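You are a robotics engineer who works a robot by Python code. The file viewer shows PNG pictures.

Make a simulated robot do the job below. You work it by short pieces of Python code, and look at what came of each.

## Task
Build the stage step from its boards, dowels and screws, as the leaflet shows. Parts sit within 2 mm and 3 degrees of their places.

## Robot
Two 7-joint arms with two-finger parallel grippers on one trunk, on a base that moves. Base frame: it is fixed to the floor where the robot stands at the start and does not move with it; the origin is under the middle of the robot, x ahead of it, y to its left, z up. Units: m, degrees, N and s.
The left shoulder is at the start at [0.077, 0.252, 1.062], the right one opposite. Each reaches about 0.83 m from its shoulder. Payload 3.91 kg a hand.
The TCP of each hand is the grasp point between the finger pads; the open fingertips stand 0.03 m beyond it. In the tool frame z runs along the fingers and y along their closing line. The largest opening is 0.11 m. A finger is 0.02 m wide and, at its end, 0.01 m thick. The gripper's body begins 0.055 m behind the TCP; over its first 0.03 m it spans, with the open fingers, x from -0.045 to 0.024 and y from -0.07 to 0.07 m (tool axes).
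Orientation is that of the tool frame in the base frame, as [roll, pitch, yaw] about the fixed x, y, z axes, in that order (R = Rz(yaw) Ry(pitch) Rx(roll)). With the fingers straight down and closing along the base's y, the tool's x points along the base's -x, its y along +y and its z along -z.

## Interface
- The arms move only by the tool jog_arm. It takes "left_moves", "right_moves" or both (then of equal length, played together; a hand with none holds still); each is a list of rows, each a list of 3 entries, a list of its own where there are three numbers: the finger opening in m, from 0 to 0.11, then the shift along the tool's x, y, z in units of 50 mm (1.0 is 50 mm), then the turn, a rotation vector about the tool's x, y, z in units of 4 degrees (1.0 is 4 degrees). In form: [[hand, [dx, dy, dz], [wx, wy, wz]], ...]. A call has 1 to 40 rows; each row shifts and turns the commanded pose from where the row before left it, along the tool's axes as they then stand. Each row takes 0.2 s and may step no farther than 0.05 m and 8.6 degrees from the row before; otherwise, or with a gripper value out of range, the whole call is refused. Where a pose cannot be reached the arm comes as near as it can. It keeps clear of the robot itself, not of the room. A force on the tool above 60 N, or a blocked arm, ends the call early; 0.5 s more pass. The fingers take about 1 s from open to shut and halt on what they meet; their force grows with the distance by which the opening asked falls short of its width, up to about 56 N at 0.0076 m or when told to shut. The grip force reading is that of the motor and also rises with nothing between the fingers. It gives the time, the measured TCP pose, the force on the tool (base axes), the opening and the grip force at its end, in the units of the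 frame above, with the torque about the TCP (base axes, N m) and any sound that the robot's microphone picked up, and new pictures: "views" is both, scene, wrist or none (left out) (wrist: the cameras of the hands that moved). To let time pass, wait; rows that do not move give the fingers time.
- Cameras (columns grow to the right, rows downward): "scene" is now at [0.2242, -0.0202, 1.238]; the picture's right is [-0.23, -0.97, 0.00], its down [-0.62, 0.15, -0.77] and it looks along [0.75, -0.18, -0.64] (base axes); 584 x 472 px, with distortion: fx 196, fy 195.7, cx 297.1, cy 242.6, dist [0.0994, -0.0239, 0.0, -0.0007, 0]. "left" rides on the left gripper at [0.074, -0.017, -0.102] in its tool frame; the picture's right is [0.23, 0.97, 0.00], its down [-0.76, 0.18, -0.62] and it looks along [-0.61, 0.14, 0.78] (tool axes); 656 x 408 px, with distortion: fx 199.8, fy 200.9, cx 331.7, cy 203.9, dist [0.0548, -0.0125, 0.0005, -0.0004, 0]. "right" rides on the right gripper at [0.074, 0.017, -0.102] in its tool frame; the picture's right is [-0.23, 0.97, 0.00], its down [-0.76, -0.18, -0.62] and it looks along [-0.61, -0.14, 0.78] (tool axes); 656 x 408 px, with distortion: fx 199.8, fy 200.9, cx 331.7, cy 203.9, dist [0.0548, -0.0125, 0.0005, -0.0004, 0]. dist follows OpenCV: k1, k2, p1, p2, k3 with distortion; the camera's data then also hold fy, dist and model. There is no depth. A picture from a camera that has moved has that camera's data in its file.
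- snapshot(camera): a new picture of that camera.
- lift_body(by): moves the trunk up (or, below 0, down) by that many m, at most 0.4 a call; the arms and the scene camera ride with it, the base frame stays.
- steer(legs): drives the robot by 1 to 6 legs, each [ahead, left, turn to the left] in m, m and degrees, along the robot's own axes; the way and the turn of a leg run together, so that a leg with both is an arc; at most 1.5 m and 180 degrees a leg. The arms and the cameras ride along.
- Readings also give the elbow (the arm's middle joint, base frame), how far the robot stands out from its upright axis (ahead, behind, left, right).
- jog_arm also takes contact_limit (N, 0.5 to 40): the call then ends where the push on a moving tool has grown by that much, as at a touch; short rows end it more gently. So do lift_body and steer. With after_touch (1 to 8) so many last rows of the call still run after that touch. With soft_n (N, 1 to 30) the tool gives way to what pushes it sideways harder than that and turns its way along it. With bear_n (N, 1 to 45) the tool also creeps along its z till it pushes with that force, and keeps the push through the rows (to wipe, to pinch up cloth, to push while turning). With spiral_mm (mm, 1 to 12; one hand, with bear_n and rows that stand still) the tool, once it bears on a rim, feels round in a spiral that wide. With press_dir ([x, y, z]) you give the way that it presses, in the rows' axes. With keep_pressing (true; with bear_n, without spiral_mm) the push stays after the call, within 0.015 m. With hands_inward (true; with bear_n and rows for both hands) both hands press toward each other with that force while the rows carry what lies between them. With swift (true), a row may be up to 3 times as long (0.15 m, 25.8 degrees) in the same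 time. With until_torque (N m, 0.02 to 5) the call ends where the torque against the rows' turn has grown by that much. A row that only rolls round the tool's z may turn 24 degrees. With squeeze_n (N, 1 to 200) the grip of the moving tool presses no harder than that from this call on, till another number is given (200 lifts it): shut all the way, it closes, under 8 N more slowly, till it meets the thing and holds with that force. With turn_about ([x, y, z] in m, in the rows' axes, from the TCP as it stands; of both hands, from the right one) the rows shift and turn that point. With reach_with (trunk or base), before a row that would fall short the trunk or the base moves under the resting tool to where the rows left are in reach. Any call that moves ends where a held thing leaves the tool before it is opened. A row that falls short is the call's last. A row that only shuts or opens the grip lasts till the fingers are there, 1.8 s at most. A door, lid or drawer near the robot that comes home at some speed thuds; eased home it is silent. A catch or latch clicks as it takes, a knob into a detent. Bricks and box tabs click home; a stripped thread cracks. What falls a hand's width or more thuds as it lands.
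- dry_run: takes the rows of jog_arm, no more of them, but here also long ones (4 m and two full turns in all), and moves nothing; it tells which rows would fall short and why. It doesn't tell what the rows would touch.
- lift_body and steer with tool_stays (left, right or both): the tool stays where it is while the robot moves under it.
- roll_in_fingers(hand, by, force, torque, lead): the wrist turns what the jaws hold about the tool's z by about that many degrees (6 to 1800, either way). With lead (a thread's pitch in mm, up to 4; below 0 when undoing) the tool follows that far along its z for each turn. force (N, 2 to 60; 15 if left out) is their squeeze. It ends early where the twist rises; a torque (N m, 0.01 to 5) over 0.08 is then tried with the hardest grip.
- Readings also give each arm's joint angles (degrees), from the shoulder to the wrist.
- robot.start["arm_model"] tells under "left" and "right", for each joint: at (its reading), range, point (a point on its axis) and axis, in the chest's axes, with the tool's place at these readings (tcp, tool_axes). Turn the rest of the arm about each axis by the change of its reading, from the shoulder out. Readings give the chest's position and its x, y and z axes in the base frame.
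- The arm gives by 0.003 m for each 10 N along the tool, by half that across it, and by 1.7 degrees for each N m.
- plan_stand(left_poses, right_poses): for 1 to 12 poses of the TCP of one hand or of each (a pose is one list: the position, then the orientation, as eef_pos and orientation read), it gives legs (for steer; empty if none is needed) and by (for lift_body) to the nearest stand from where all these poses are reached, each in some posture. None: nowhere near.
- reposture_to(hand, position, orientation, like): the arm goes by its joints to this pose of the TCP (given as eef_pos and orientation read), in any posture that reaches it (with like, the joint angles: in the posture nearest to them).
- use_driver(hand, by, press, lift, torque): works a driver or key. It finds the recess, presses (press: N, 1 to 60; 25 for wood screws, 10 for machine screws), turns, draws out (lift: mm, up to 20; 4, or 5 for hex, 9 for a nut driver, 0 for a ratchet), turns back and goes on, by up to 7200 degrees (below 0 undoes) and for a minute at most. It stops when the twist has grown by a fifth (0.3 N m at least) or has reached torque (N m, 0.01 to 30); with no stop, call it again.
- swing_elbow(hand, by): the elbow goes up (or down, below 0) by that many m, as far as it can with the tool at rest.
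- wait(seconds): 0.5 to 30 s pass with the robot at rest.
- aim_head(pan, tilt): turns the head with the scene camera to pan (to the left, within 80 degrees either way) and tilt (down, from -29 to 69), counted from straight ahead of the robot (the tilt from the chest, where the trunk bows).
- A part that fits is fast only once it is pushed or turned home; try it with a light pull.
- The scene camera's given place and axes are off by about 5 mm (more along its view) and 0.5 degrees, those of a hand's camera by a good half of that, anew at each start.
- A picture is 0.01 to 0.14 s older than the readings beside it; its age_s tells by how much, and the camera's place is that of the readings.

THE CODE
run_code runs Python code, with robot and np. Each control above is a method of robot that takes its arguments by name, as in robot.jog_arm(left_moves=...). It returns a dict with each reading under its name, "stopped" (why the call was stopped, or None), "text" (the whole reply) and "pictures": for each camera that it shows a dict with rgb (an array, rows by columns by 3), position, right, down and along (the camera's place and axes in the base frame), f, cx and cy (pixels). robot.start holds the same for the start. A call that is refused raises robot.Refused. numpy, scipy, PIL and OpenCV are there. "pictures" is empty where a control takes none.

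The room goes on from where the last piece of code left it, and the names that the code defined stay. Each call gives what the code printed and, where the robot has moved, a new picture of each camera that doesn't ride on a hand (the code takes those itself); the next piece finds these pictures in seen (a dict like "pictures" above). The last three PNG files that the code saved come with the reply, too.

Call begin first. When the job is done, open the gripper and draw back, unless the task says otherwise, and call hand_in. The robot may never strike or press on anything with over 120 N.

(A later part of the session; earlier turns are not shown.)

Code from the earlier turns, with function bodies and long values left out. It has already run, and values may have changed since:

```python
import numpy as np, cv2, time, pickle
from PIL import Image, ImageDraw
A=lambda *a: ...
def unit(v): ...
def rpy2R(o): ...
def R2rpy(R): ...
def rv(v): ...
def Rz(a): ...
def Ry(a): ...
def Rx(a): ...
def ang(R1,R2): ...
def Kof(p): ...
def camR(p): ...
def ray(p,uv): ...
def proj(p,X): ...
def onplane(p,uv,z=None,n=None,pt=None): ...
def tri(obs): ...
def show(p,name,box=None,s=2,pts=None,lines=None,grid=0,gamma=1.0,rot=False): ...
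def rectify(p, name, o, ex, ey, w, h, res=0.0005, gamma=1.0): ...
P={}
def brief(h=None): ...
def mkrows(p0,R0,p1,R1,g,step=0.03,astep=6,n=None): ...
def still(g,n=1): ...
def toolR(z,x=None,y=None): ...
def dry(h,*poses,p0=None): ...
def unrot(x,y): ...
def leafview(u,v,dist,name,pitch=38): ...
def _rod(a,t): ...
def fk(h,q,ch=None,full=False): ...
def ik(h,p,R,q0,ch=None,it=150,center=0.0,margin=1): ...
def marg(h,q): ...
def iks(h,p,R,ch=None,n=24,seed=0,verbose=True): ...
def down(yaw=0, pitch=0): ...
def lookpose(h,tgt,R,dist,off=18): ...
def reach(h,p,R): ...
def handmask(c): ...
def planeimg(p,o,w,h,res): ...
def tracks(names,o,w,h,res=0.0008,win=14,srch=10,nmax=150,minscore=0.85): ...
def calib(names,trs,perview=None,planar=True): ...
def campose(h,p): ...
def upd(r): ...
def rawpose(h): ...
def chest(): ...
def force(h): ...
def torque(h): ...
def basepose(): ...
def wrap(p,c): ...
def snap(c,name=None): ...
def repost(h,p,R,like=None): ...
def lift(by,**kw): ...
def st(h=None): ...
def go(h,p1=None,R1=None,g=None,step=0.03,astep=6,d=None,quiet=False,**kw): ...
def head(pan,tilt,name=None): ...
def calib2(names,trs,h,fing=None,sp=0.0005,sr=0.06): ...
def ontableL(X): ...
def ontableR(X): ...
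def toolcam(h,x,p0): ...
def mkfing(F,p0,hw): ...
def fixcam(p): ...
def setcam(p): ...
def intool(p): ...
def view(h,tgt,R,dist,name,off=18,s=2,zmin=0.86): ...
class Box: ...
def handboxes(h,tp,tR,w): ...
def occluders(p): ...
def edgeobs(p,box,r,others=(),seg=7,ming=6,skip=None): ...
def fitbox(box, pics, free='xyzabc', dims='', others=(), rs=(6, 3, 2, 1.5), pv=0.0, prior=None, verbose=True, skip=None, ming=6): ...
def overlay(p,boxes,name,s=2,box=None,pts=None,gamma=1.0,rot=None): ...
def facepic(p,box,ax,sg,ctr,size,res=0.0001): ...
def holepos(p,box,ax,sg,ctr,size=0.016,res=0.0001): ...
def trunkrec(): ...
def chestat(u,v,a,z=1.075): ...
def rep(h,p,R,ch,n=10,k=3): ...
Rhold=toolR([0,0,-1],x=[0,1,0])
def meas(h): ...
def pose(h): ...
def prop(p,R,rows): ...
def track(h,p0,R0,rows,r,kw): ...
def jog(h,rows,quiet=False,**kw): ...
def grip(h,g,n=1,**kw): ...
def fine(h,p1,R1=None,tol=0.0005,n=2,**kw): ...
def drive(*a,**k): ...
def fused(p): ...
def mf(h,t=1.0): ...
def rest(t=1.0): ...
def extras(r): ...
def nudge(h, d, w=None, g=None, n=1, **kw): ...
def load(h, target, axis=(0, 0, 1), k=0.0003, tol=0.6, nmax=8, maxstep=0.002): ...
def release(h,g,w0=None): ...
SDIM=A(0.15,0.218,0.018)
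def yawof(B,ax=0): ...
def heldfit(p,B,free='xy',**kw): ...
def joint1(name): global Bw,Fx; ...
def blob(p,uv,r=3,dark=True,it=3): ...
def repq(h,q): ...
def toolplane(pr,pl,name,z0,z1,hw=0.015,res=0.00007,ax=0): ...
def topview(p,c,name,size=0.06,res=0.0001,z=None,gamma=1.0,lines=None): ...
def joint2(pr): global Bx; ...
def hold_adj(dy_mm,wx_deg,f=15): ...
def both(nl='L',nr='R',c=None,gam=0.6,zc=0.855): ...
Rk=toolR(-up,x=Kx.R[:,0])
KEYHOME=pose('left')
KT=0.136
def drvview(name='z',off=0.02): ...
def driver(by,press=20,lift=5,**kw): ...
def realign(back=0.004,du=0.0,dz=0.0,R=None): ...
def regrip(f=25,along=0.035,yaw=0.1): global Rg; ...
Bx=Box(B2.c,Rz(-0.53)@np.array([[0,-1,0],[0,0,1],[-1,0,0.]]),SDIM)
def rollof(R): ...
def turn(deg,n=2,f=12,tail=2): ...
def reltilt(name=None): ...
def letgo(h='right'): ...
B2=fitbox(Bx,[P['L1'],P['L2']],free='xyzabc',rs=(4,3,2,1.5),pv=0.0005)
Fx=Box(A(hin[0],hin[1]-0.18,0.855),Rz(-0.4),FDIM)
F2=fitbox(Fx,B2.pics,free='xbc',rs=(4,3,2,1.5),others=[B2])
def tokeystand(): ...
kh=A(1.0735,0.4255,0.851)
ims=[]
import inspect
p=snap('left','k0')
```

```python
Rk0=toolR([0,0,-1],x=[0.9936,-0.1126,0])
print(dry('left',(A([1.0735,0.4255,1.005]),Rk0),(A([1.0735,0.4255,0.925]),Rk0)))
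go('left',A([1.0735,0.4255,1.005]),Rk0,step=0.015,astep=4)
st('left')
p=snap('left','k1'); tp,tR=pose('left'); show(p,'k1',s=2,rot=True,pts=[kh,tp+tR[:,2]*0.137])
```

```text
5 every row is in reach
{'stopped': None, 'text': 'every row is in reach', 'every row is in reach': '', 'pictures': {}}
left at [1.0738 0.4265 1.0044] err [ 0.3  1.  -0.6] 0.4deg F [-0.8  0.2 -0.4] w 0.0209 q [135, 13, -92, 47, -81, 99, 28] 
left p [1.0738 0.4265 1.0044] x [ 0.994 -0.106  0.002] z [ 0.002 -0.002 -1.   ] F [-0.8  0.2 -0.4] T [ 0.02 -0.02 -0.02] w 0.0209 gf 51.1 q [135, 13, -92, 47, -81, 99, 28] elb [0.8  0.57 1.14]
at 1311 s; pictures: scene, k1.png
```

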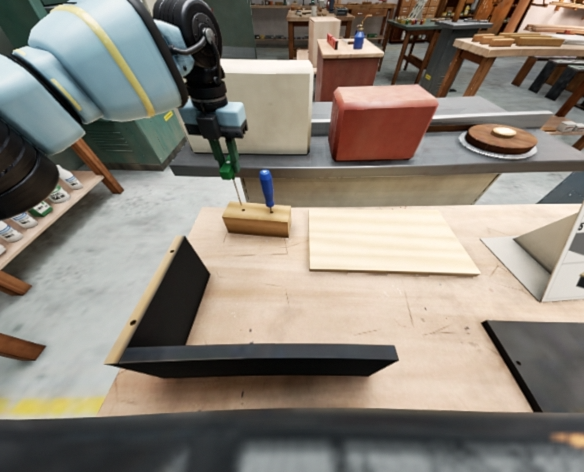

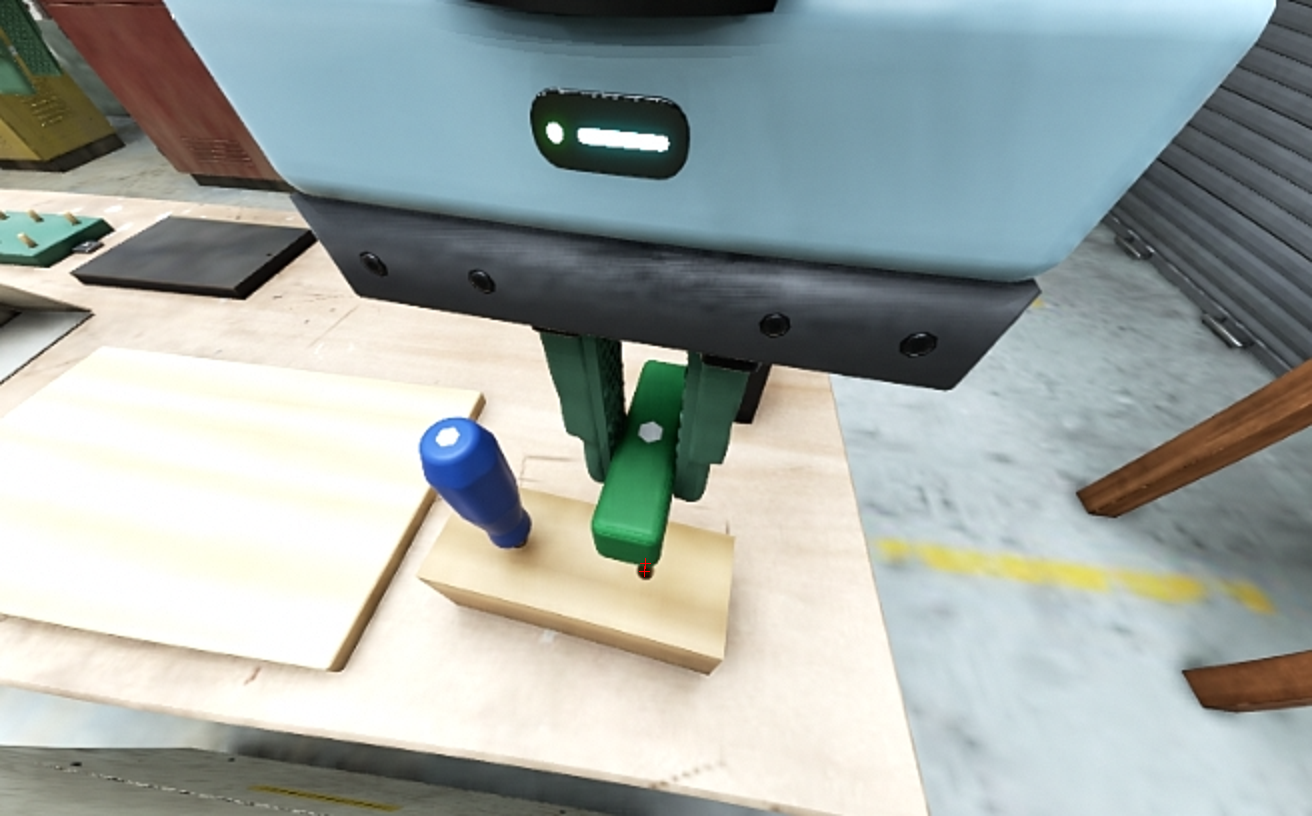

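```python
r=go('left',A([1.0735,0.425,0.975]),Rk0,step=0.004,contact_limit=3)
print(r['stopped'])
p=snap('scene','k2'); show(p,'k2',box=(190,130,310,250),s=6)
```

```text
left at [1.0729 0.4247 0.9748] err [-0.6 -0.3 -0.2] 0.2deg F [ 0.9  1.5 -0.6] w 0.0209 q [132, 15, -93, 51, -82, 96, 29] 
None
at 1313 s; pictures: scene, k2.png
```

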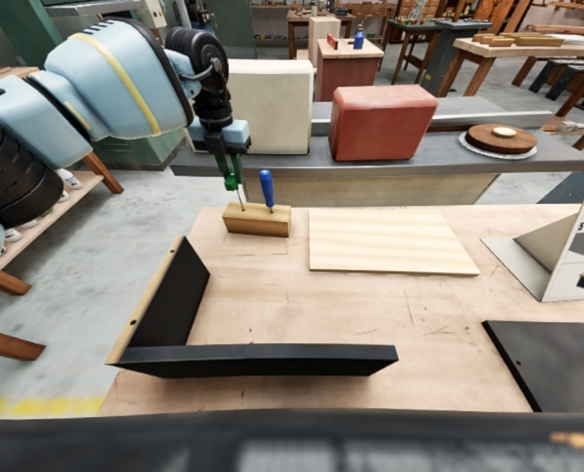

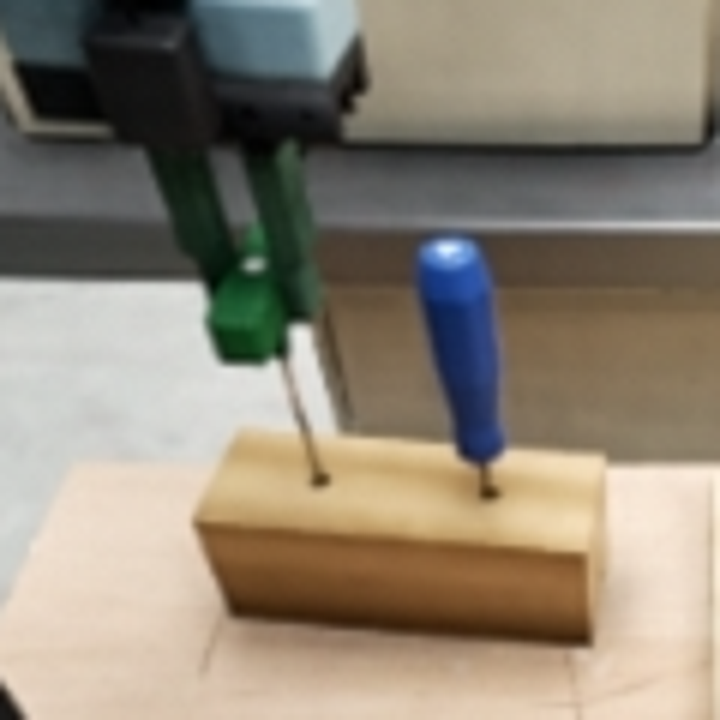

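```python
r=go('left',A([1.0735,0.425,0.93]),Rk0,step=0.005,contact_limit=4); print(r['stopped'])
if not r['stopped']:
    r=go('left',A([1.0735,0.425,0.917]),Rk0,step=0.001,contact_limit=3); print(r['stopped'])
print(mf('left'))
st('left')
```

```text
left at [1.0731 0.4246 0.9291] err [-0.4 -0.4 -0.9] 0.4deg F [-0.1 -0.6 -0.4] w 0.0209 q [128, 16, -94, 53, -84, 92, 30] 
None
  jog left stopped: stopped in row 10 (left hand): the force on the tool changed by as much as was asked; the commanded pose now lies on the row's line, as far along as the tool got 
left at [1.0737 0.424  0.9228] err [ 0.2 -1.   5.8] 0.3deg F [ 0.3 -0.3 -0.2] w 0.0209 q [128, 16, -94, 53, -84, 92, 30] 
stopped in row 10 (left hand): the force on the tool changed by as much as was asked; the commanded pose now lies on the row's line, as far along as the tool got
[-0.0334 -0.2076  0.33  ]
left p [1.0737 0.424  0.9228] x [ 0.993 -0.115 -0.002] z [-0.001  0.005 -1.   ] F [ 0.2 -0.2  0.5] T [0. 0. 0.] w 0.0209 gf 51.5 q [128, 16, -94, 53, -84, 92, 30] elb [0.81 0.58 1.1 ]
at 1319 s; pictures: scene
```

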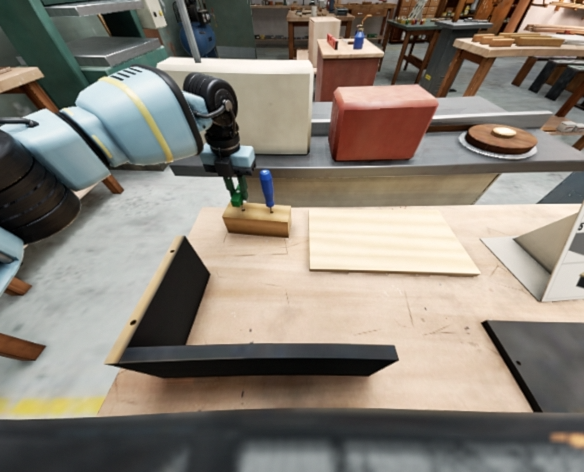

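```python
release('left',0.04)
st('left')
go('left',d=[0,0,0.05],step=0.01,contact_limit=5)
go('left',A([1.04,0.43,1.03]),step=0.02)
p=snap('left','k3'); show(p,'k3',s=2,rot=True)
```

```text
release left 0.0396 
left p [1.0737 0.424  0.9228] x [ 0.993 -0.115 -0.002] z [-0.001  0.005 -1.   ] F [-0.6 -0.6  0.3] T [-0.03 -0.04 -0.03] w 0.0396 gf 0.0 q [128, 16, -94, 53, -84, 92, 30] elb [0.81 0.58 1.1 ]
left at [1.0739 0.4248 0.9733] err [0.2 0.8 0.5] 0.1deg F [0.2 0.8 0.8] w 0.0396 q [132, 14, -93, 50, -83, 96, 29] 
left at [1.0413 0.4308 1.0298] err [ 1.3  0.8 -0.2] 0.1deg F [ 0.2 -0.3 -0.5] w 0.0396 q [137, 19, -90, 60, -80, 101, 34]
at 1324 s; pictures: scene, k3.png
```

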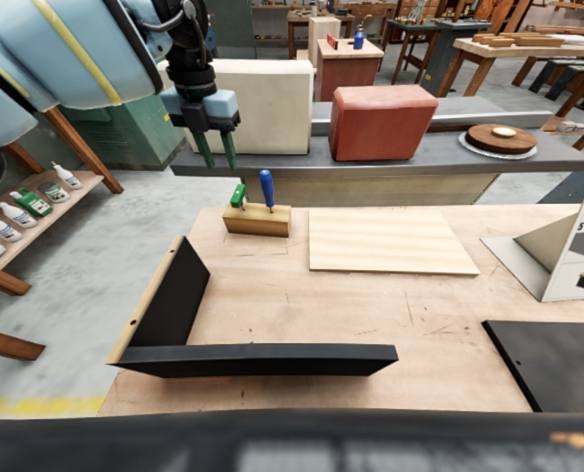

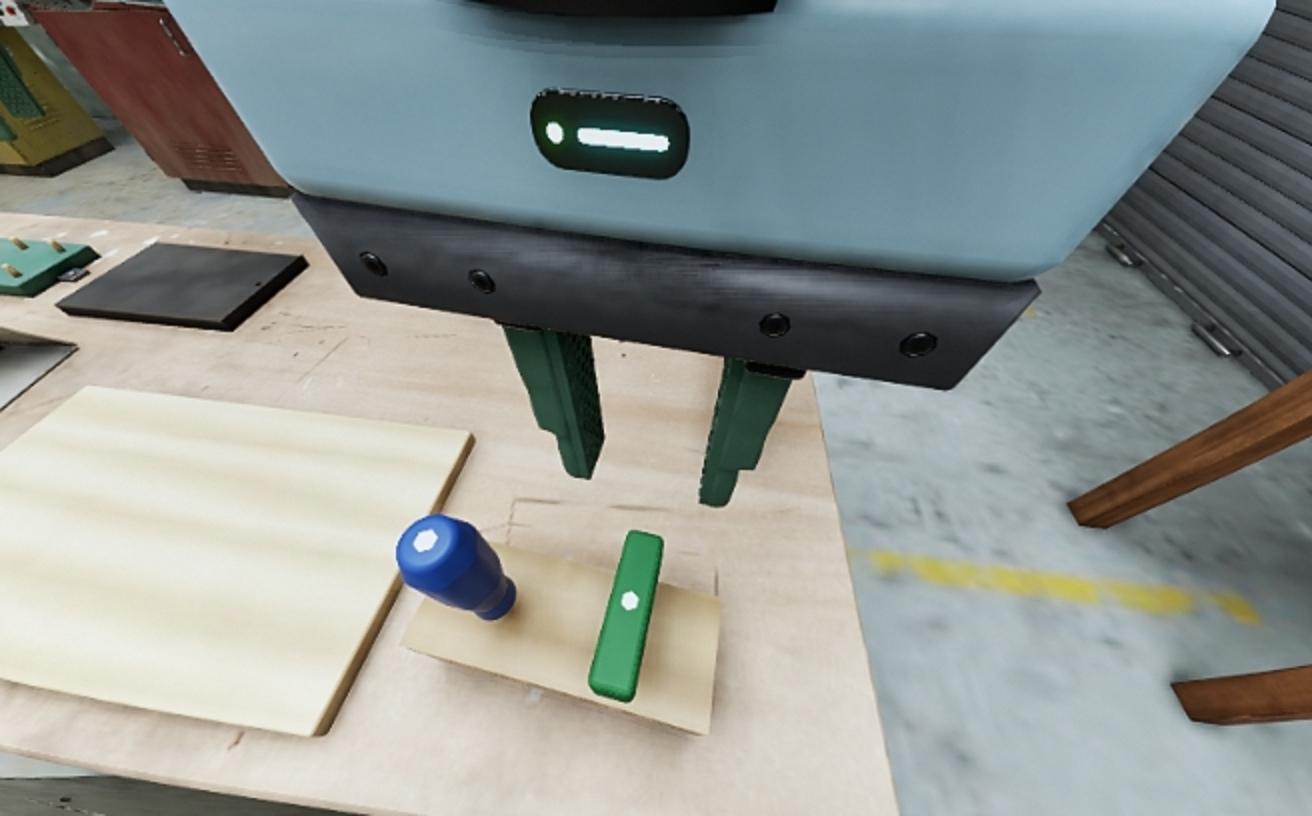

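```python
go('left',A([0.85,0.62,1.06]),step=0.04)
drive(0.22,0.50,0)
print(basepose()); st()
print(Fx.__dict__); print(Bx.__dict__); print(F2.__dict__, B2.__dict__)
```

```text
3, 204, 187],
        [210, 202, 184],
        [210, 202, 185]],

       [[208, 184,  81],
        [208, 184,  81],
        [207, 184,  79],
        ...,
        [211, 202, 185],
        [211, 203, 185],
        [211, 203, 185]],

       ...,

       [[ 60,  64,  66],
        [ 61,  64,  66],
        [ 65,  67,  69],
        ...,
        [ 39,  20,   8],
        [ 42,  22,  11],
        [ 47,  26,  15]],

       [[ 59,  63,  65],
        [ 57,  60,  62],
        [ 67,  70,  72],
        ...,
        [ 42,  23,  10],
        [ 43,  24,  11],
        [ 46,  26,  13]],

       [[ 59,  64,  64],
        [ 65,  69,  70],
        [131, 134, 136],
        ...,
        [ 46,  27,  12],
        [ 44,  25,  10],
        [ 44,  25,  10]]], shape=(408, 656, 3), dtype=uint8), 'cam': 'right', 'raw': (array([0.7075, 0.532 , 1.0862]), array([[ 0.9722, -0.1703, -0.1606],
       [-0.2333, -0.7616, -0.6046],
       [-0.0193,  0.6252, -0.7802]])), 'S': {'stopped': None, 'clock': 1289.0, 'left_eef_pos': [0.868, 0.5396, 0.9185], 'left_orientation': [89.8, 0.3, -16.1], 'left_ft_force': [0.0, -0.6, -0.9], 'left_torque': [0.06, 0.01, -0.01], 'left_gripper_width': 0.0209, 'left_finger_force': 51.5, 'left_joint angles': [64.6, 54.0, -32.5, 91.8, -31.8, 69.6, 6.4], 'left_elbow': [0.6574, 0.8831, 0.9036], 'right_eef_pos': [0.7885, 0.2478, 0.9816], 'right_orientation': [-178.9, -0.1, 73.4], 'right_ft_force': [0.0, -0.4, 0.1], 'right_torque': [0.02, -0.01, 0.01], 'right_gripper_width': 0.0496, 'right_finger_force': 0.1, 'right_joint angles': [133.2, 20.3, -86.4, 90.4, -78.3, 97.5, -18.7], 'right_elbow': [0.5948, 0.0156, 1.1265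], 'trunk travel left (down, up)': [-0.327, 0.187], 'robot x, y, heading': [0.3161, 0.4535, -16.6], 'stands out': [0.608, 0.311, 0.589, 0.404], 'chest position': [0.3705, 0.4352, 1.0738], 'chest axes': [[0.8119, -0.2409, -0.5317], [0.2844, 0.9587, 0.0], [0.5098, -0.1512, 0.8469]], 'head pan, tilt': [0.0, 50.0], "right joints allow a turn about the tool's z of": [210.0, -150.0], 'right hand out of reach, approached as far as the arm can': 'row 1 (row 1: joint 7 at its end (1 is at the shoulder); short by 0.02 m and 1.0 degrees)', 'left_mean force': [-0.15, 0.07, -0.8], 'right_mean force': [0.08, -0.1, -0.21], "left joints allow a turn about the tool's z of": [200.0, -190.0], 'stopped in row 13 (right hand)': "the force on the tool changed by as much as was asked; the commanded pose now lies on the row's line, as far along as the tool got", 'stopped in row 6 (left hand)': "the force on the tool changed by as much as was asked; the commanded pose now lies on the row's line, as far along as the tool got", 'stopped in row 5 (left hand)': "the force on the tool changed by as much as was asked; the commanded pose now lies on the row's line, as far along as the tool got", 'right_still pressing with': 35, 'stopped in row 3 (left hand)': "the force on the tool changed by as much as was asked; the commanded pose now lies on the row's line, as far along as the tool got", 'fingers rolled': 197.0, 'strokes': 4, 'left hand out of reach, approached as far as the arm can': 'row 5 (row 5: the arm is stretched; short by 0.009 m and 0.0 degrees)', 'turned': 267.0}, 'tool': (array([0.6881, 0.4579, 0.9816]), array([[ 0.007 ,  0.9998, -0.0192],
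       [ 1.    , -0.0069,  0.0019],
       [ 0.0017, -0.0192, -0.9998]])), 'fk': (array([0.6896, 0.458 , 0.9814]), array([[ 0.0065,  0.9998, -0.0204],
       [ 1.    , -0.0065,  0.003 ],
       [ 0.0028, -0.0204, -0.9998]])), 'base': array([ 0.177 ,  0.5237, -0.4   ]), 'tp': array([0.6881, 0.458 , 0.9821]), 'tR': array([[ 0.0065,  0.9998, -0.0193],
       [ 1.    , -0.0065,  0.0018],
       [ 0.0016, -0.0194, -0.9998]])}, {'position': array([0.7792, 0.5315, 1.1549]), 'right': array([ 0.8794, -0.4761,  0.0018]), 'down': array([-0.371 , -0.6828,  0.6294]), 'along': array([-0.2984, -0.5542, -0.7771]), 'f': 199.8, 'cx': 331.7, 'cy': 203.9, 'fy': 200.9, 'dist': array([ 0.0548, -0.0125,  0.0005, -0.0004,  0.    ]), 'model': 'radial', 'age_s': 0.095, 'rgb': array([[[179, 188, 183],
        [179, 187, 183],
        [179, 187, 182],
        ...,
        [200, 185, 152],
        [201, 187, 156],
        [202, 187, 158]],

       [[181, 190, 184],
        [181, 189, 185],
        [181, 188, 184],
        ...,
        [200, 185, 153],
        [201, 187, 157],
        [202, 188, 159]],

       [[183, 190, 185],
        [182, 189, 184],
        [181, 189, 184],
        ...,
        [199, 185, 154],
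        [201, 186, 157],
        [202, 188, 160]],

       ...,

       [[ 61,  71,  74],
        [ 62,  74,  76],
        [ 64,  77,  79],
        ...,
        [ 57,  37,  25],
        [ 69,  50,  36],
        [ 67,  49,  35]],

       [[ 54,  64,  66],
        [ 57,  67,  70],
        [ 58,  69,  72],
        ...,
        [ 62,  42,  29],
        [ 62,  43,  30],
        [ 68,  49,  35]],

       [[ 49,  58,  60],
        [ 52,  61,  63],
        [ 53,  63,  66],
        ...,
        [ 99,  79,  65],
        [ 48,  29,  15],
        [ 62,  42,  30]]], shape=(408, 656, 3), dtype=uint8), 'cam': 'right', 'raw': (array([0.7765, 0.5291, 1.1554]), array([[ 0.8812, -0.3669, -0.2983],
       [-0.4728, -0.6882, -0.5503],
       [-0.0034,  0.6259, -0.7799]])), 'S': {'stopped': None, 'clock': 1290.6, 'left_eef_pos': [0.868, 0.5396, 0.9185], 'left_orientation': [89.8, 0.3, -16.1], 'left_ft_force': [-0.1, -0.5, -0.4], 'left_torque': [0.0, -0.01, 0.01], 'left_gripper_width': 0.0209, 'left_finger_force': 52.1, 'left_joint angles': [64.6, 54.0, -32.5, 91.8, -31.8, 69.6, 6.4], 'left_elbow': [0.6574, 0.8831, 0.9036], 'right_eef_pos': [0.841, 0.2364, 1.0508], 'right_orientation': [-179.8, 0.2, 58.6], 'right_ft_force': [-0.5, -1.1, 0.2], 'right_torque': [0.01, -0.02, -0.02], 'right_gripper_width': 0.0496, 'right_finger_force': 0.1, 'right_joint angles': [139.1, 13.1, -85.3, 70.3, -76.8, 103.6, -15.7], 'right_elbow': [0.6029, 0.0588, 1.1635], 'trunk travel left (down, up)': [-0.327, 0.187], 'robot x, y, heading': [0.3161, 0.4535, -16.6], 'stands out': [0.629, 0.311, 0.589, 0.368], 'chest position': [0.3705, 0.4352, 1.0738], 'chest axes': [[0.8119, -0.2409, -0.5317], [0.2844, 0.9587, 0.0], [0.5098, -0.1512, 0.8469]], 'head pan, tilt': [0.0, 50.0], "right joints allow a turn about the tool's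 z of": [190.0, -150.0], 'right hand out of reach, approached as far as the arm can': 'row 1 (row 1: joint 7 at its end (1 is at the shoulder); short by 0.02 m and 1.0 degrees)', 'left_mean force': [0.02, -0.33, -0.52], 'right_mean force': [-0.1, -0.06, 0.08], "left joints allow a turn about the tool's z of": [200.0, -190.0], 'stopped in row 13 (right hand)': "the force on the tool changed by as much as was asked; the commanded pose now lies on the row's line, as far along as the tool got", 'stopped in row 6 (left hand)': "the force on the tool changed by as much as was asked; the commanded pose now lies on the row's line, as far along as the tool got", 'stopped in row 5 (left hand)': "the force on the tool changed by as much as was asked; the commanded pose now lies on the row's line, as far along as the tool got", 'right_still pressing with': 35, 'stopped in row 3 (left hand)': "the force on the tool changed by as much as was asked; the commanded pose now lies on the row's line, as far along as the tool got", 'fingers rolled': 197.0, 'strokes': 4, 'left hand out of reach, approached as far as the arm can': 'row 5 (row 5: the arm is stretched; short by 0.009 m and 0.0 degrees)', 'turned': 267.0}, 'tool': (array([0.7417, 0.4616, 1.0508]), array([[ 0.2622,  0.965 , -0.0043],
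       [ 0.965 , -0.2622, -0.0025],
       [-0.0035, -0.0035, -1.    ]])), 'fk': (array([0.7424, 0.4609, 1.0498]), array([[ 0.2615,  0.9652, -0.0043],
       [ 0.9652, -0.2616, -0.0017],
       [-0.0028, -0.0037, -1.    ]])), 'base': array([ 0.177 ,  0.5237, -0.4   ]), 'tp': array([0.741 , 0.4616, 1.0513]), 'tR': array([[ 0.2611,  0.9653, -0.0045],
       [ 0.9653, -0.2611, -0.002 ],
       [-0.0031, -0.0038, -1.    ]])}]}
at 1330 s; pictures: scene
```

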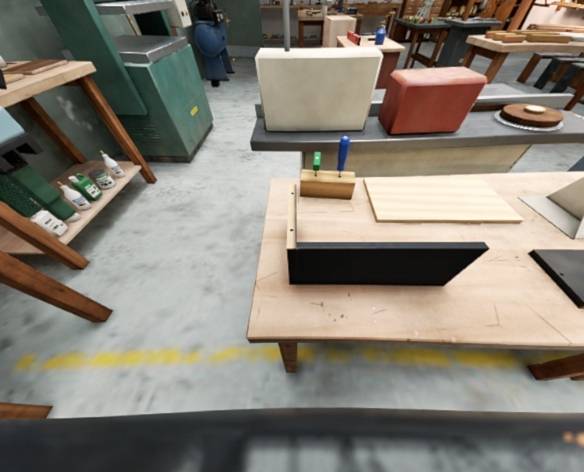

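```python
print(basepose()); st()
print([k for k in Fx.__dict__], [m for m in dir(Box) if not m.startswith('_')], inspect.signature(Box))
for b in (Fx,Bx,F2,B2): print(b)
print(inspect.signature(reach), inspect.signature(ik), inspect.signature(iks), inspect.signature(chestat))
```

```text
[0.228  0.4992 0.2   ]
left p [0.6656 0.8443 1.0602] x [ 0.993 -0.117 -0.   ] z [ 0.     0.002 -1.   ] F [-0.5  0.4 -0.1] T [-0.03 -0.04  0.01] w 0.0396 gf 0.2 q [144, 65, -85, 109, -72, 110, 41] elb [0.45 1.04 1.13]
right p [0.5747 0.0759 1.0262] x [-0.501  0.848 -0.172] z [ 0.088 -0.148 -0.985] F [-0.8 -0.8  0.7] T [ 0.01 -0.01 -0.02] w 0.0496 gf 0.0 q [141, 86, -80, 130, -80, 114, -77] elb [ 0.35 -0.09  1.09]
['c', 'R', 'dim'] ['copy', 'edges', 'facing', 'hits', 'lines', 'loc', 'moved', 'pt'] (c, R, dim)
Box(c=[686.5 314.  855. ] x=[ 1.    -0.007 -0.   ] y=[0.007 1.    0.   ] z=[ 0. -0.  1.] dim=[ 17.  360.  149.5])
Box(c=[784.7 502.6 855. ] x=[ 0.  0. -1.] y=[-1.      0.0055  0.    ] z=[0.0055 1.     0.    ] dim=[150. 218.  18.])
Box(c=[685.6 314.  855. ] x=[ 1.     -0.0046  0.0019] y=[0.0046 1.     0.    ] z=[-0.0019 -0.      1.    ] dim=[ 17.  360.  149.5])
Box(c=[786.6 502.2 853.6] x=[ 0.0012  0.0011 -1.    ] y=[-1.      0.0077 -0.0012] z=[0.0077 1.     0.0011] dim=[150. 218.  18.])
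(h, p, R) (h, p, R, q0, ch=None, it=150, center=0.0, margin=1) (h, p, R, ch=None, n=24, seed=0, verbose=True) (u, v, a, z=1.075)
at 1330 s; pictures: none, as the robot has not moved
```

```python
Rhold=toolR([0,0,-1],x=[0,1,0])
Rend=toolR([0,0,-1],x=[0,-1,0])
Rm=toolR([0,0,-1],x=[1,0,0])
g0=A([0.686,0.384,0.905])
print(dry('right',(A([0.686,0.384,1.02]),Rhold),(g0,Rhold),(A([0.74,0.28,0.935]),Rhold),(A([0.74,0.28,0.935]),Rm),(A([0.74,0.28,0.935]),Rend),(A([0.83,0.247,0.935]),Rend),(A([0.83,0.247,0.905]),Rend))['text'])
go('right',A([0.72,0.40,1.04]),toolR([0,0,-1],x=[0.3,1,0]),step=0.04)
pa=snap('right','t0')
go('right',A([0.66,0.384,1.0]),Rhold,step=0.04)
pb=snap('right','t1')
overlay(pa,[F2,B2],'t0'); overlay(pb,[F2,B2],'t1')
```

```text
30 every row is in reach
every row is in reach
right at [0.7204 0.3997 1.0404] err [ 0.4 -0.3  0.4] 0.4deg F [-0.3  0.3  0.4] w 0.0496 q [143, 27, -90, 95, -70, 98, -3] 
right at [0.6598 0.3838 1.0004] err [-0.2 -0.2  0.4] 0.4deg F [-0.2  0.   0.1] w 0.0496 q [139, 34, -88, 113, -73, 95, -9]
at 1333 s; pictures: scene, t0.png, t1.png
```

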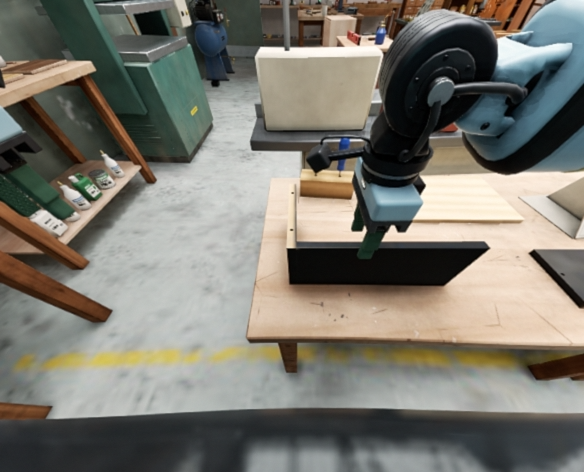

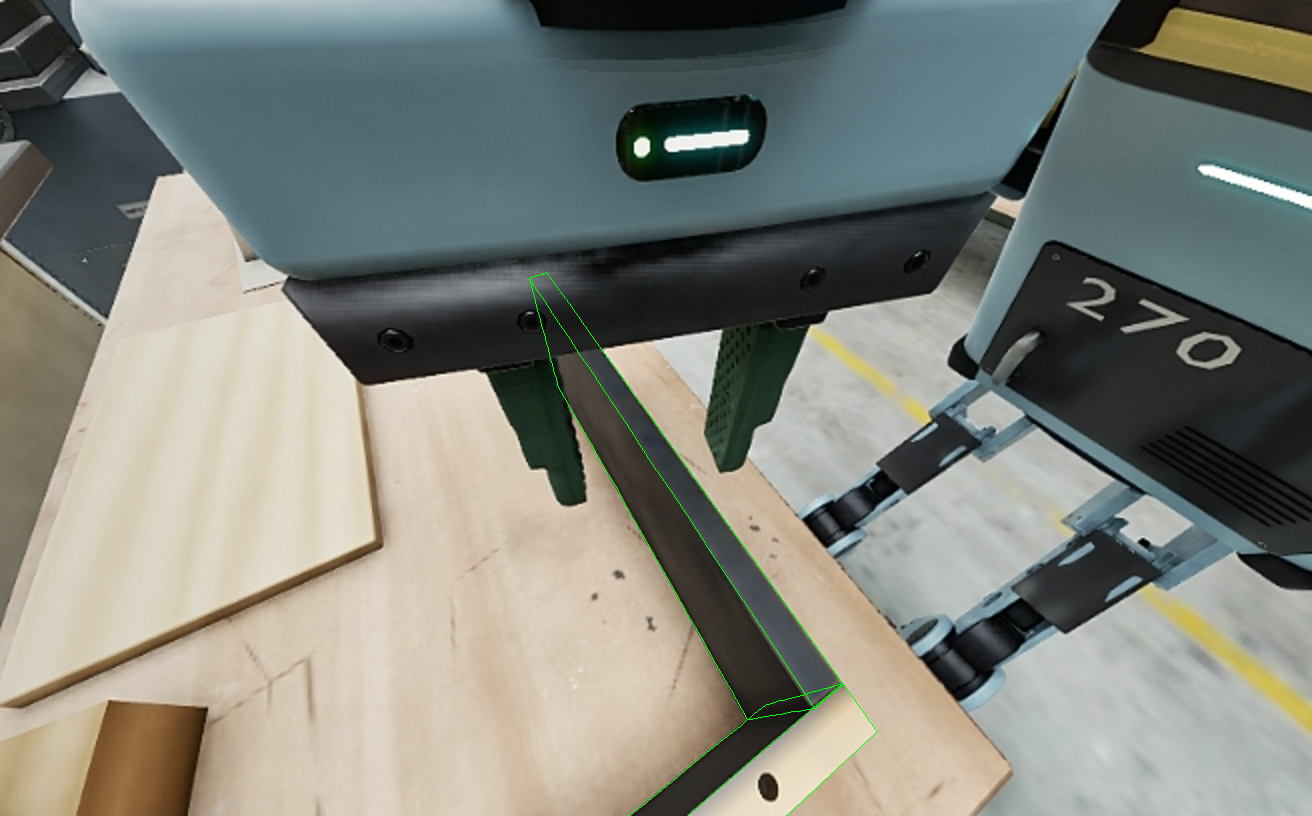

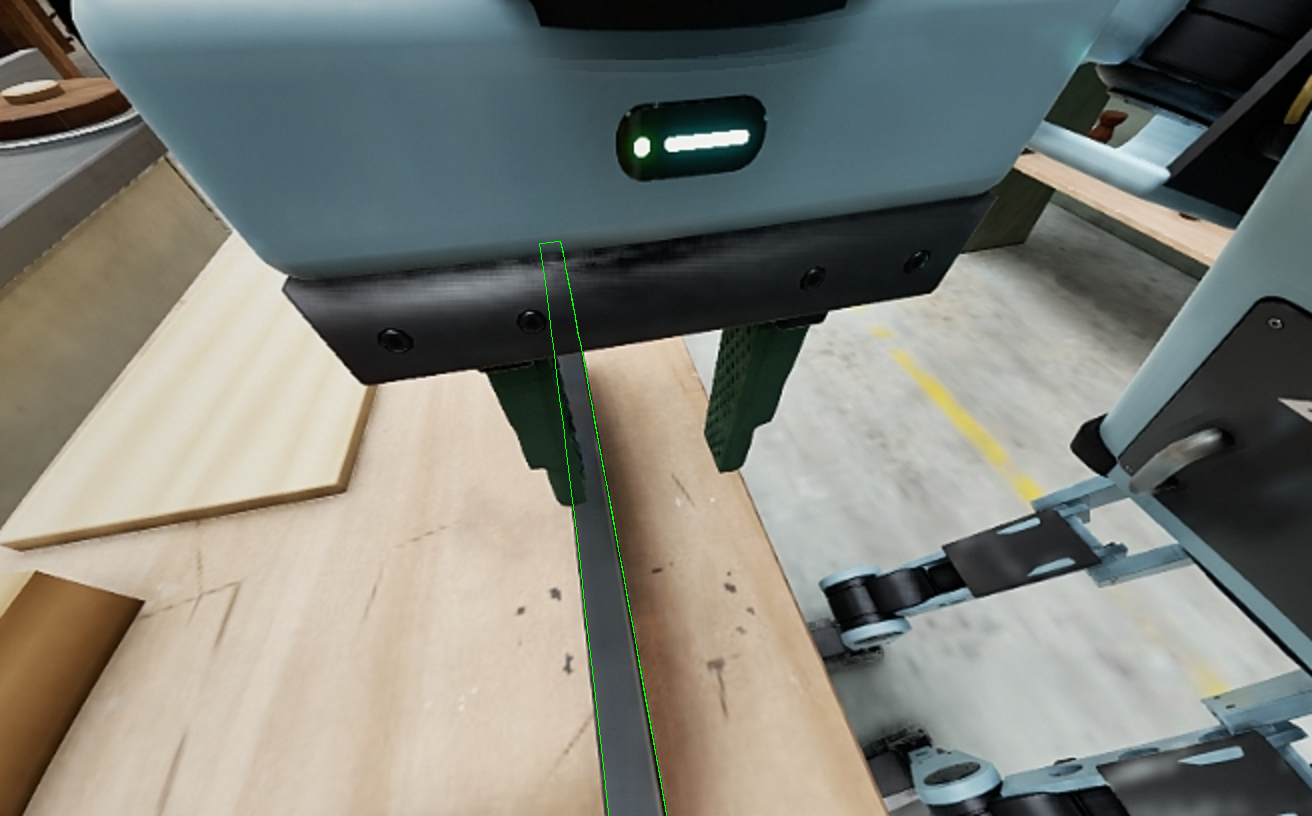

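```python
F3=fitbox(F2.copy(),[pa,pb],free='xc',others=[B2],rs=(3,2,1.5))
print(F3)
gp=F3.pt([0,0.070,0.045]); Rg=toolR([0,0,-1],x=F3.R[:,1])
print(gp)
go('right',gp+[0,0,0.08],Rg,g=0.04)
go('right',gp,Rg,step=0.01,contact_limit=5)
fine('right',gp,Rg)
grip('right',0.026); grip('right',0.0,squeeze_n=10); st('right')
grip('right',0.0,squeeze_n=200); st('right'); print(mf('right'))
```

```text
Box(c=[685.7 314.  855. ] x=[ 1.     -0.0093  0.0019] y=[0.0093 1.     0.    ] z=[-0.0019  0.      1.    ] dim=[ 17.  360.  149.5]) n [78, 19] med px 0.22 sd [0.17 1.45] 
Box(c=[685.7 314.  855. ] x=[ 1.     -0.0093  0.0019] y=[0.0093 1.     0.    ] z=[-0.0019  0.      1.    ] dim=[ 17.  360.  149.5])
[0.6863 0.384  0.9   ]
right at [0.6874 0.3839 0.9796] err [ 1.1 -0.1 -0.4] 0.5deg F [-0.8 -0.  -0.9] w 0.0398 q [136, 32, -90, 108, -76, 94, -13] 
right at [0.6865 0.3841 0.8999] err [ 0.2  0.  -0.1] 0.4deg F [ 0.5 -0.5  0.1] w 0.0398 q [130, 33, -95, 111, -84, 87, -11] 
right fine [0.6864 0.3841 0.8998] err [ 0.1  0.  -0.2] 0.23deg F [ 0.1 -1.2 -0.5] q [130, 33, -95, 111, -84, 87, -11]
grip right 0.026 0.0 F [ 0.8 -0.8  0.5] T [-0.02  0.    0.03] 
grip right 0.0178 6.0 F [-0.6 -0.9  2.2] T [-0.03  0.02  0.05] 
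right p [0.6864 0.3841 0.8996] x [0.009 1.    0.   ] z [-0.002  0.    -1.   ] F [-0.6 -0.9  2.2] T [-0.03  0.02  0.05] w 0.0178 gf 6.0 q [130, 33, -95, 111, -84, 87, -12] elb [0.6  0.09 1.1 ]
grip right 0.0177 55.9 F [ 0.1  0.1 -0.5] T [0.   0.   0.02] 
right p [0.6863 0.3842 0.8998] x [0.009 1.    0.   ] z [-0.002  0.    -1.   ] F [ 0.1  0.1 -0.5] T [0.   0.   0.02] w 0.0177 gf 55.9 q [130, 33, -95, 111, -84, 87, -12] elb [0.6  0.09 1.1 ]
[-0.1602  0.193  -0.01  ]
at 1342 s; pictures: scene
```

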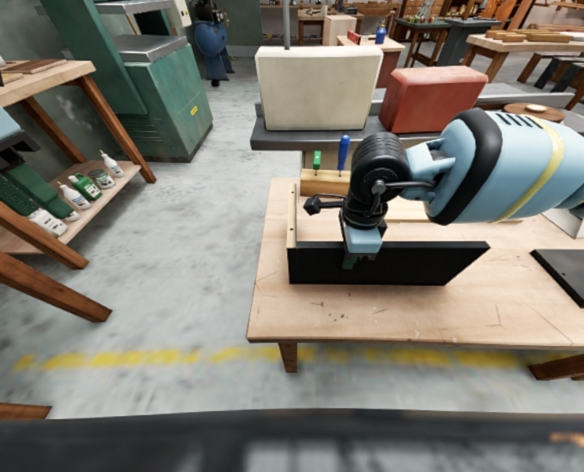

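```python
tp0,tR0=pose('right')
def boxintool(B,tp,tR): return (tR.T@(B.c-tp), tR.T@B.R, B.dim)
def boxfromtool(T,tp,tR): return Box(tp+tR@T[0], tR@T[1], T[2])
Bl=Box(F3.pt([0.1,0.189,0]),F3.R@np.column_stack([[0,0,-1],[-1,0,0],[0,1,0]]),A(SDIM))
FinR=boxintool(F3,tp0,tR0); BinR=boxintool(Bl,tp0,tR0)
go('right',d=[0,0,0.015],step=0.003)
print(mf('right'),torque('right'))
p=snap('scene','t2'); tp,tR=pose('right')
overlay(p,[boxfromtool(FinR,tp,tR),boxfromtool(BinR,tp,tR)],'t2',box=(230,130,520,330),s=4)
```

```text
right at [0.6863 0.3844 0.9148] err [-0.1  0.2  0. ] 0.3deg F [ -0.4   0.4 -10.8] w 0.0176 q [131, 33, -94, 111, -82, 88, -12] 
[  0.3076   0.0165 -10.29  ] [-0.0168  0.3804  0.    ]
at 1345 s; pictures: scene, t2.png
```

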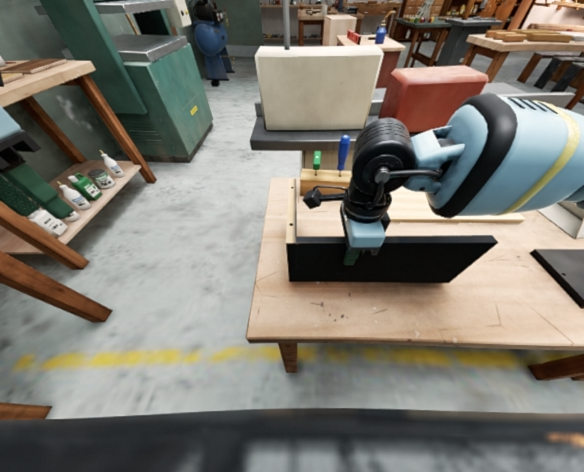

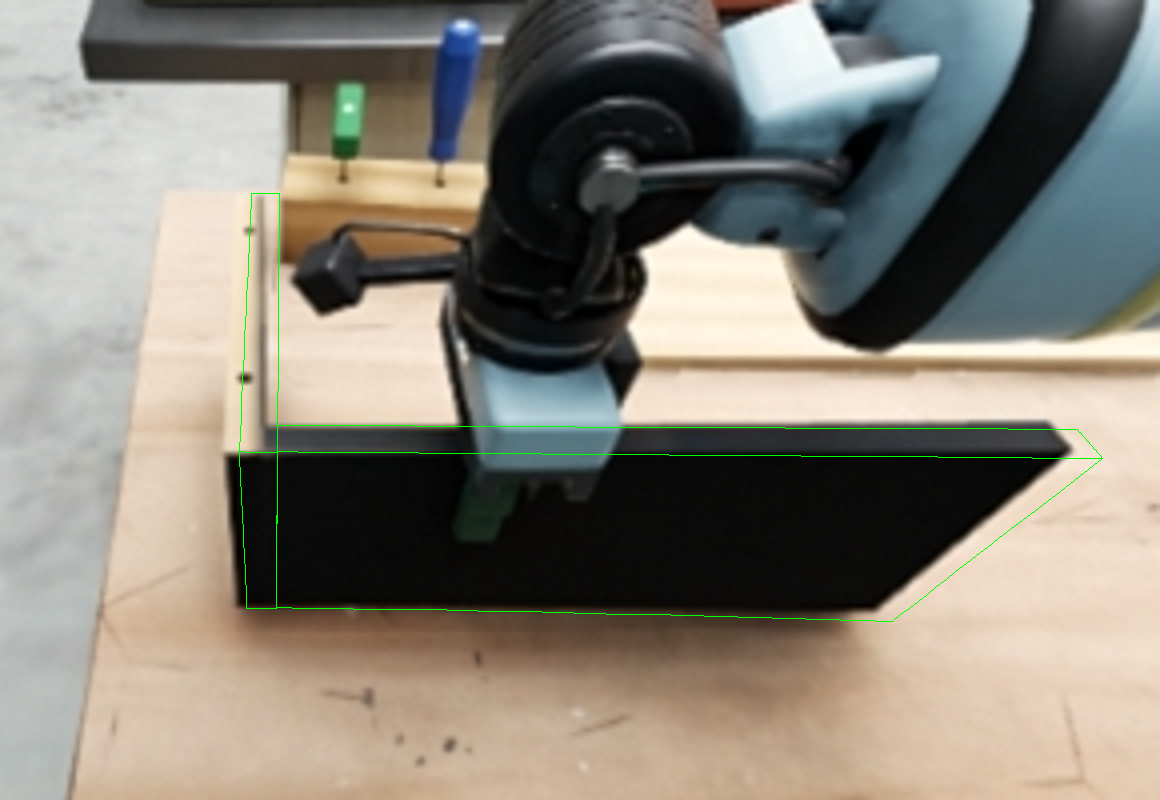

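```python
go('right',A([0.69,0.384,0.945]),step=0.006)
go('right',A([0.735,0.29,0.945]),step=0.012)
go('right',A([0.735,0.29,0.945]),Rm,astep=3.5)
st('right')
```

```text
right at [0.6904 0.3835 0.9457] err [ 0.4 -0.5  0.7] 0.2deg F [  0.    0.  -10.4] w 0.0176 q [133, 33, -92, 109, -80, 91, -13] 
right at [0.734  0.2907 0.9456] err [-1.   0.7  0.6] 0.3deg F [ -1.3  -0.5 -10.6] w 0.0176 q [133, 44, -93, 104, -81, 93, -29] 
right at [0.7348 0.2899 0.9452] err [-0.2 -0.1  0.2] 0.6deg F [  0.4   0.5 -10.1] w 0.0176 q [136, 44, -98, 104, -79, 89, 60] 
right p [0.7348 0.2899 0.9452] x [1.    0.005 0.007] z [ 0.007  0.007 -1.   ] F [  0.4   0.5 -10.1] T [ 0.4   0.02 -0.02] w 0.0176 gf 56.5 q [136, 44, -98, 104, -79, 89, 60] elb [0.55 0.04 1.14]
at 1355 s; pictures: scene
```

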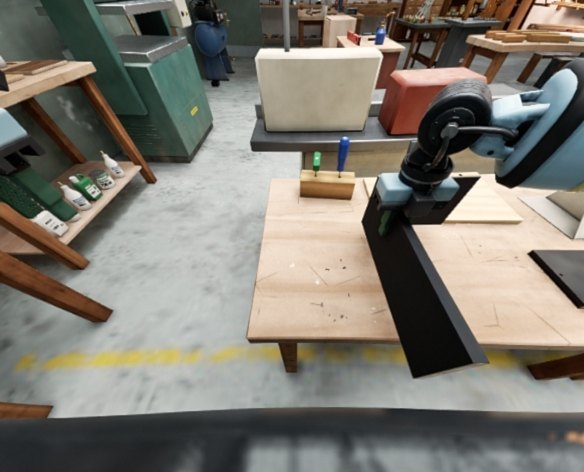

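```python
go('right',A([0.735,0.29,0.945]),Rend,astep=3.5)
go('right',A([0.815,0.247,0.945]),Rend,step=0.012)
st('right')
pr=snap('right','t3'); tp,tR=pose('right')
overlay(pr,[boxfromtool(FinR,tp,tR),boxfromtool(BinR,tp,tR)],'t3')
```

```text
right at [0.7354 0.2896 0.9452] err [ 0.4 -0.4  0.2] 0.5deg F [ -0.1  -0.5 -10.8] w 0.0176 q [139, 43, -102, 104, -77, 87, 149] 
right at [0.8143 0.2466 0.9445] err [-0.7 -0.4 -0.5] 0.5deg F [  0.8  -0.6 -10.2] w 0.0176 q [137, 39, -101, 84, -79, 90, 134] 
right p [0.8143 0.2466 0.9445] x [ 0.005 -1.     0.003] z [ 0.005 -0.003 -1.   ] F [  0.8  -0.6 -10.2] T [ 0.02 -0.39 -0.02] w 0.0176 gf 55.8 q [137, 39, -101, 84, -79, 90, 134] elb [0.57 0.06 1.13]
at 1363 s; pictures: scene, t3.png
```

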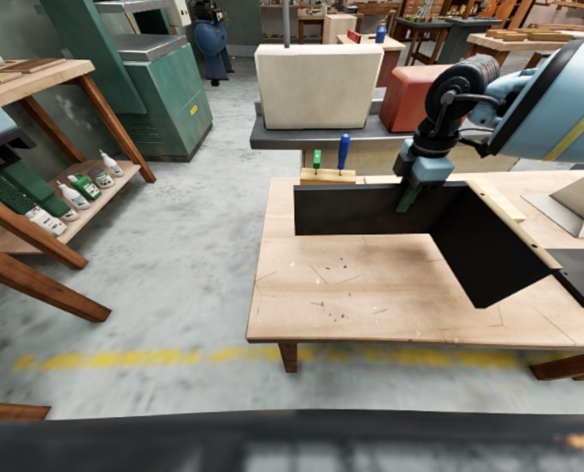

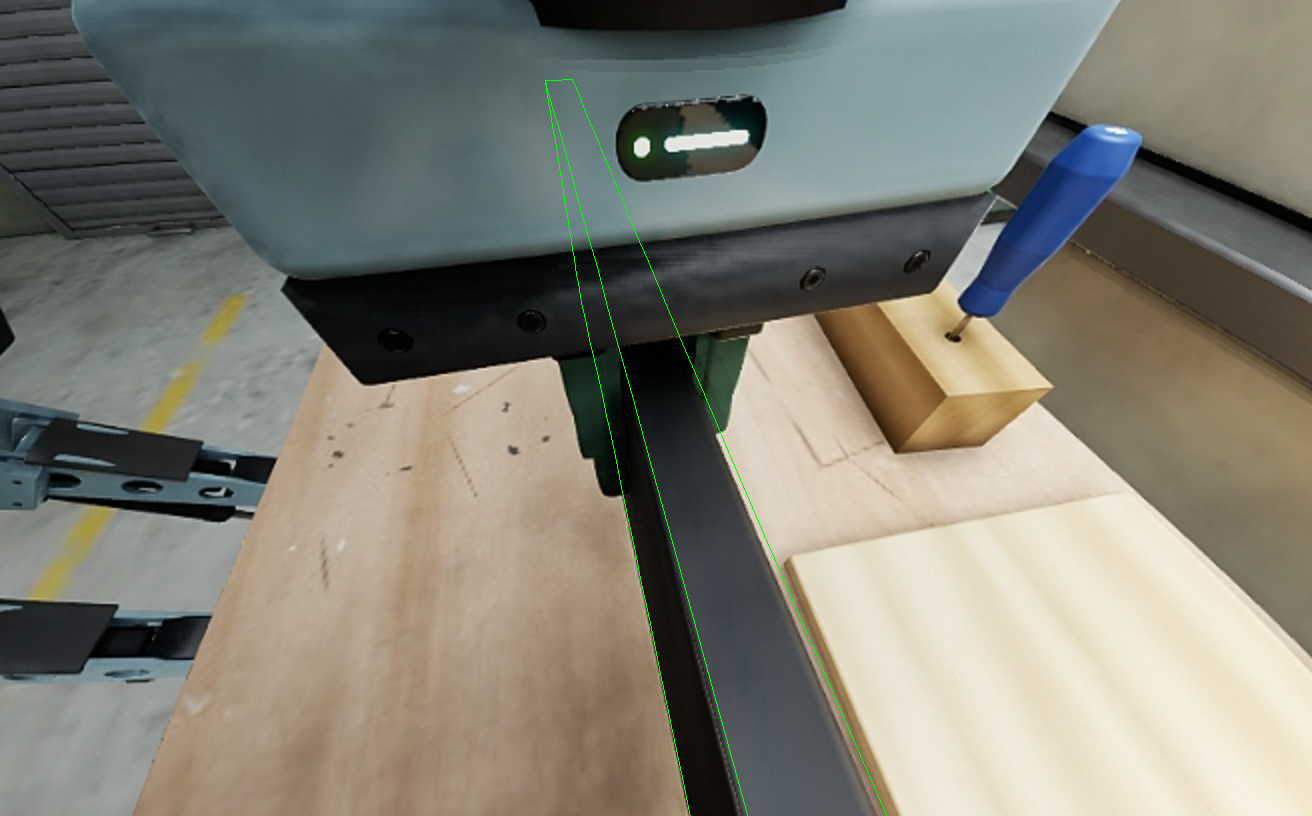

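```python
go('right',A([0.815,0.247,0.908]),Rend,step=0.005,contact_limit=4)
r=go('right',A([0.815,0.247,0.896]),Rend,step=0.001,contact_limit=6)
print(mf('right'),torque('right'))
load('right',1.0)
print(mf('right'),torque('right')); st('right')
```

```text
right at [0.8157 0.2478 0.9085] err [0.7 0.8 0.5] 0.6deg F [ 1.3  0.3 -9.1] w 0.0176 q [134, 39, -102, 84, -81, 86, 134] 
  jog right stopped: stopped in row 13 (right hand): the force on the tool changed by as much as was asked; the commanded pose now lies on the row's line, as far along as the tool got 
right at [0.8147 0.2479 0.8996] err [-0.3  0.9  3.6] 0.4deg F [-0.6  0.5 -8.6] w 0.0176 q [133, 39, -102, 84, -81, 86, 134] 
[-0.1599  0.1202 -8.35  ] [ 0.0317 -0.324  -0.01  ]
   load [-0.1  0.1 -8.5] T [ 0.09 -0.32 -0.01] [0.8147 0.2479 0.8996]
   load [-0.2  0.7 -4.2] T [ 0.07 -0.41 -0.04] [0.8147 0.248  0.8983]
   load [-1.  -0.5  2.1] T [ 0.06 -0.36 -0.01] [0.8148 0.248  0.8978]
   load [-1.4 -0.3  3.8] T [ 0.06 -0.32  0.  ] [0.8146 0.248  0.8987]
   load [ 0.6  0.2 -0.1] T [ 0.06 -0.56  0.03] [0.8143 0.2482 0.8999]
   load [ 0.8 -0.7  2.6] T [ 0.05 -0.55  0.  ] [0.814  0.2483 0.9   ]
   load [-0.1 -0.3  0.6] T [ 0.07 -0.44  0.03] [0.814  0.2484 0.9005]
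[-0.4866 -0.2247  0.12  ] [ 0.0623 -0.4297 -0.01  ]
right p [0.814  0.2484 0.9005] x [ 0.002 -1.    -0.   ] z [-0.007 -0.    -1.   ] F [-0.7 -1.8  0.1] T [ 0.06 -0.43 -0.01] w 0.0176 gf 56.9 q [133, 39, -102, 84, -81, 86, 134] elb [0.58 0.05 1.11]
at 1378 s; pictures: scene
```

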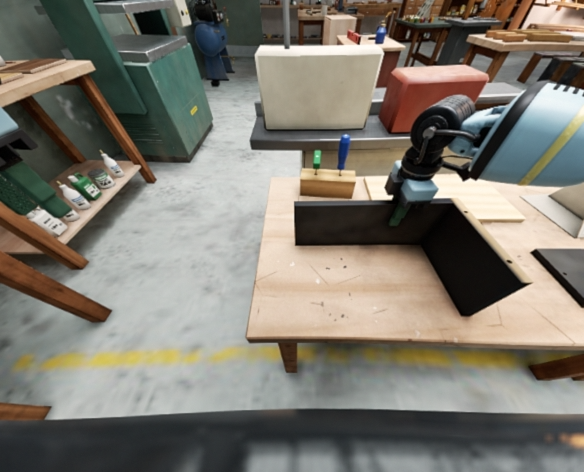

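```python
grip('right',0.0,squeeze_n=8); st('right')
release('right',0.05)
go('right',d=[0,0,0.10],step=0.015,contact_limit=5)
tp,tR=A([0.8145,0.2483,0.9]),Rend
F3=boxfromtool(FinR,tp,tR); B3=boxfromtool(BinR,tp,tR)
go('right',A([0.76,0.2,1.04]),toolR([0,0,-1],x=[0.5,-1,0]))
pa=snap('right','t4')
overlay(pa,[F3,B3],'t4')
```

```text
grip right 0.0179 6.4 F [-0.2  0.1  0. ] T [ 0.03 -0.39  0.  ] 
right p [0.8138 0.2484 0.9004] x [ 0.002 -1.    -0.   ] z [-0.005 -0.    -1.   ] F [-0.2  0.1  0. ] T [ 0.03 -0.39  0.  ] w 0.0179 gf 6.4 q [133, 40, -102, 84, -81, 86, 134] elb [0.57 0.06 1.11]
release right 0.0498 
right at [0.8131 0.2479 0.9969] err [-0.9 -0.  -3.4] 0.1deg F [ 0.2 -0.2  1.1] w 0.0498 q [140, 38, -97, 80, -76, 96, 132] 
right at [0.7597 0.2002 1.0401] err [-0.3  0.2  0.1] 0.1deg F [-0.2  0.  -0.1] w 0.0498 q [145, 49, -95, 92, -74, 102, 107]
at 1388 s; pictures: scene, t4.png
```

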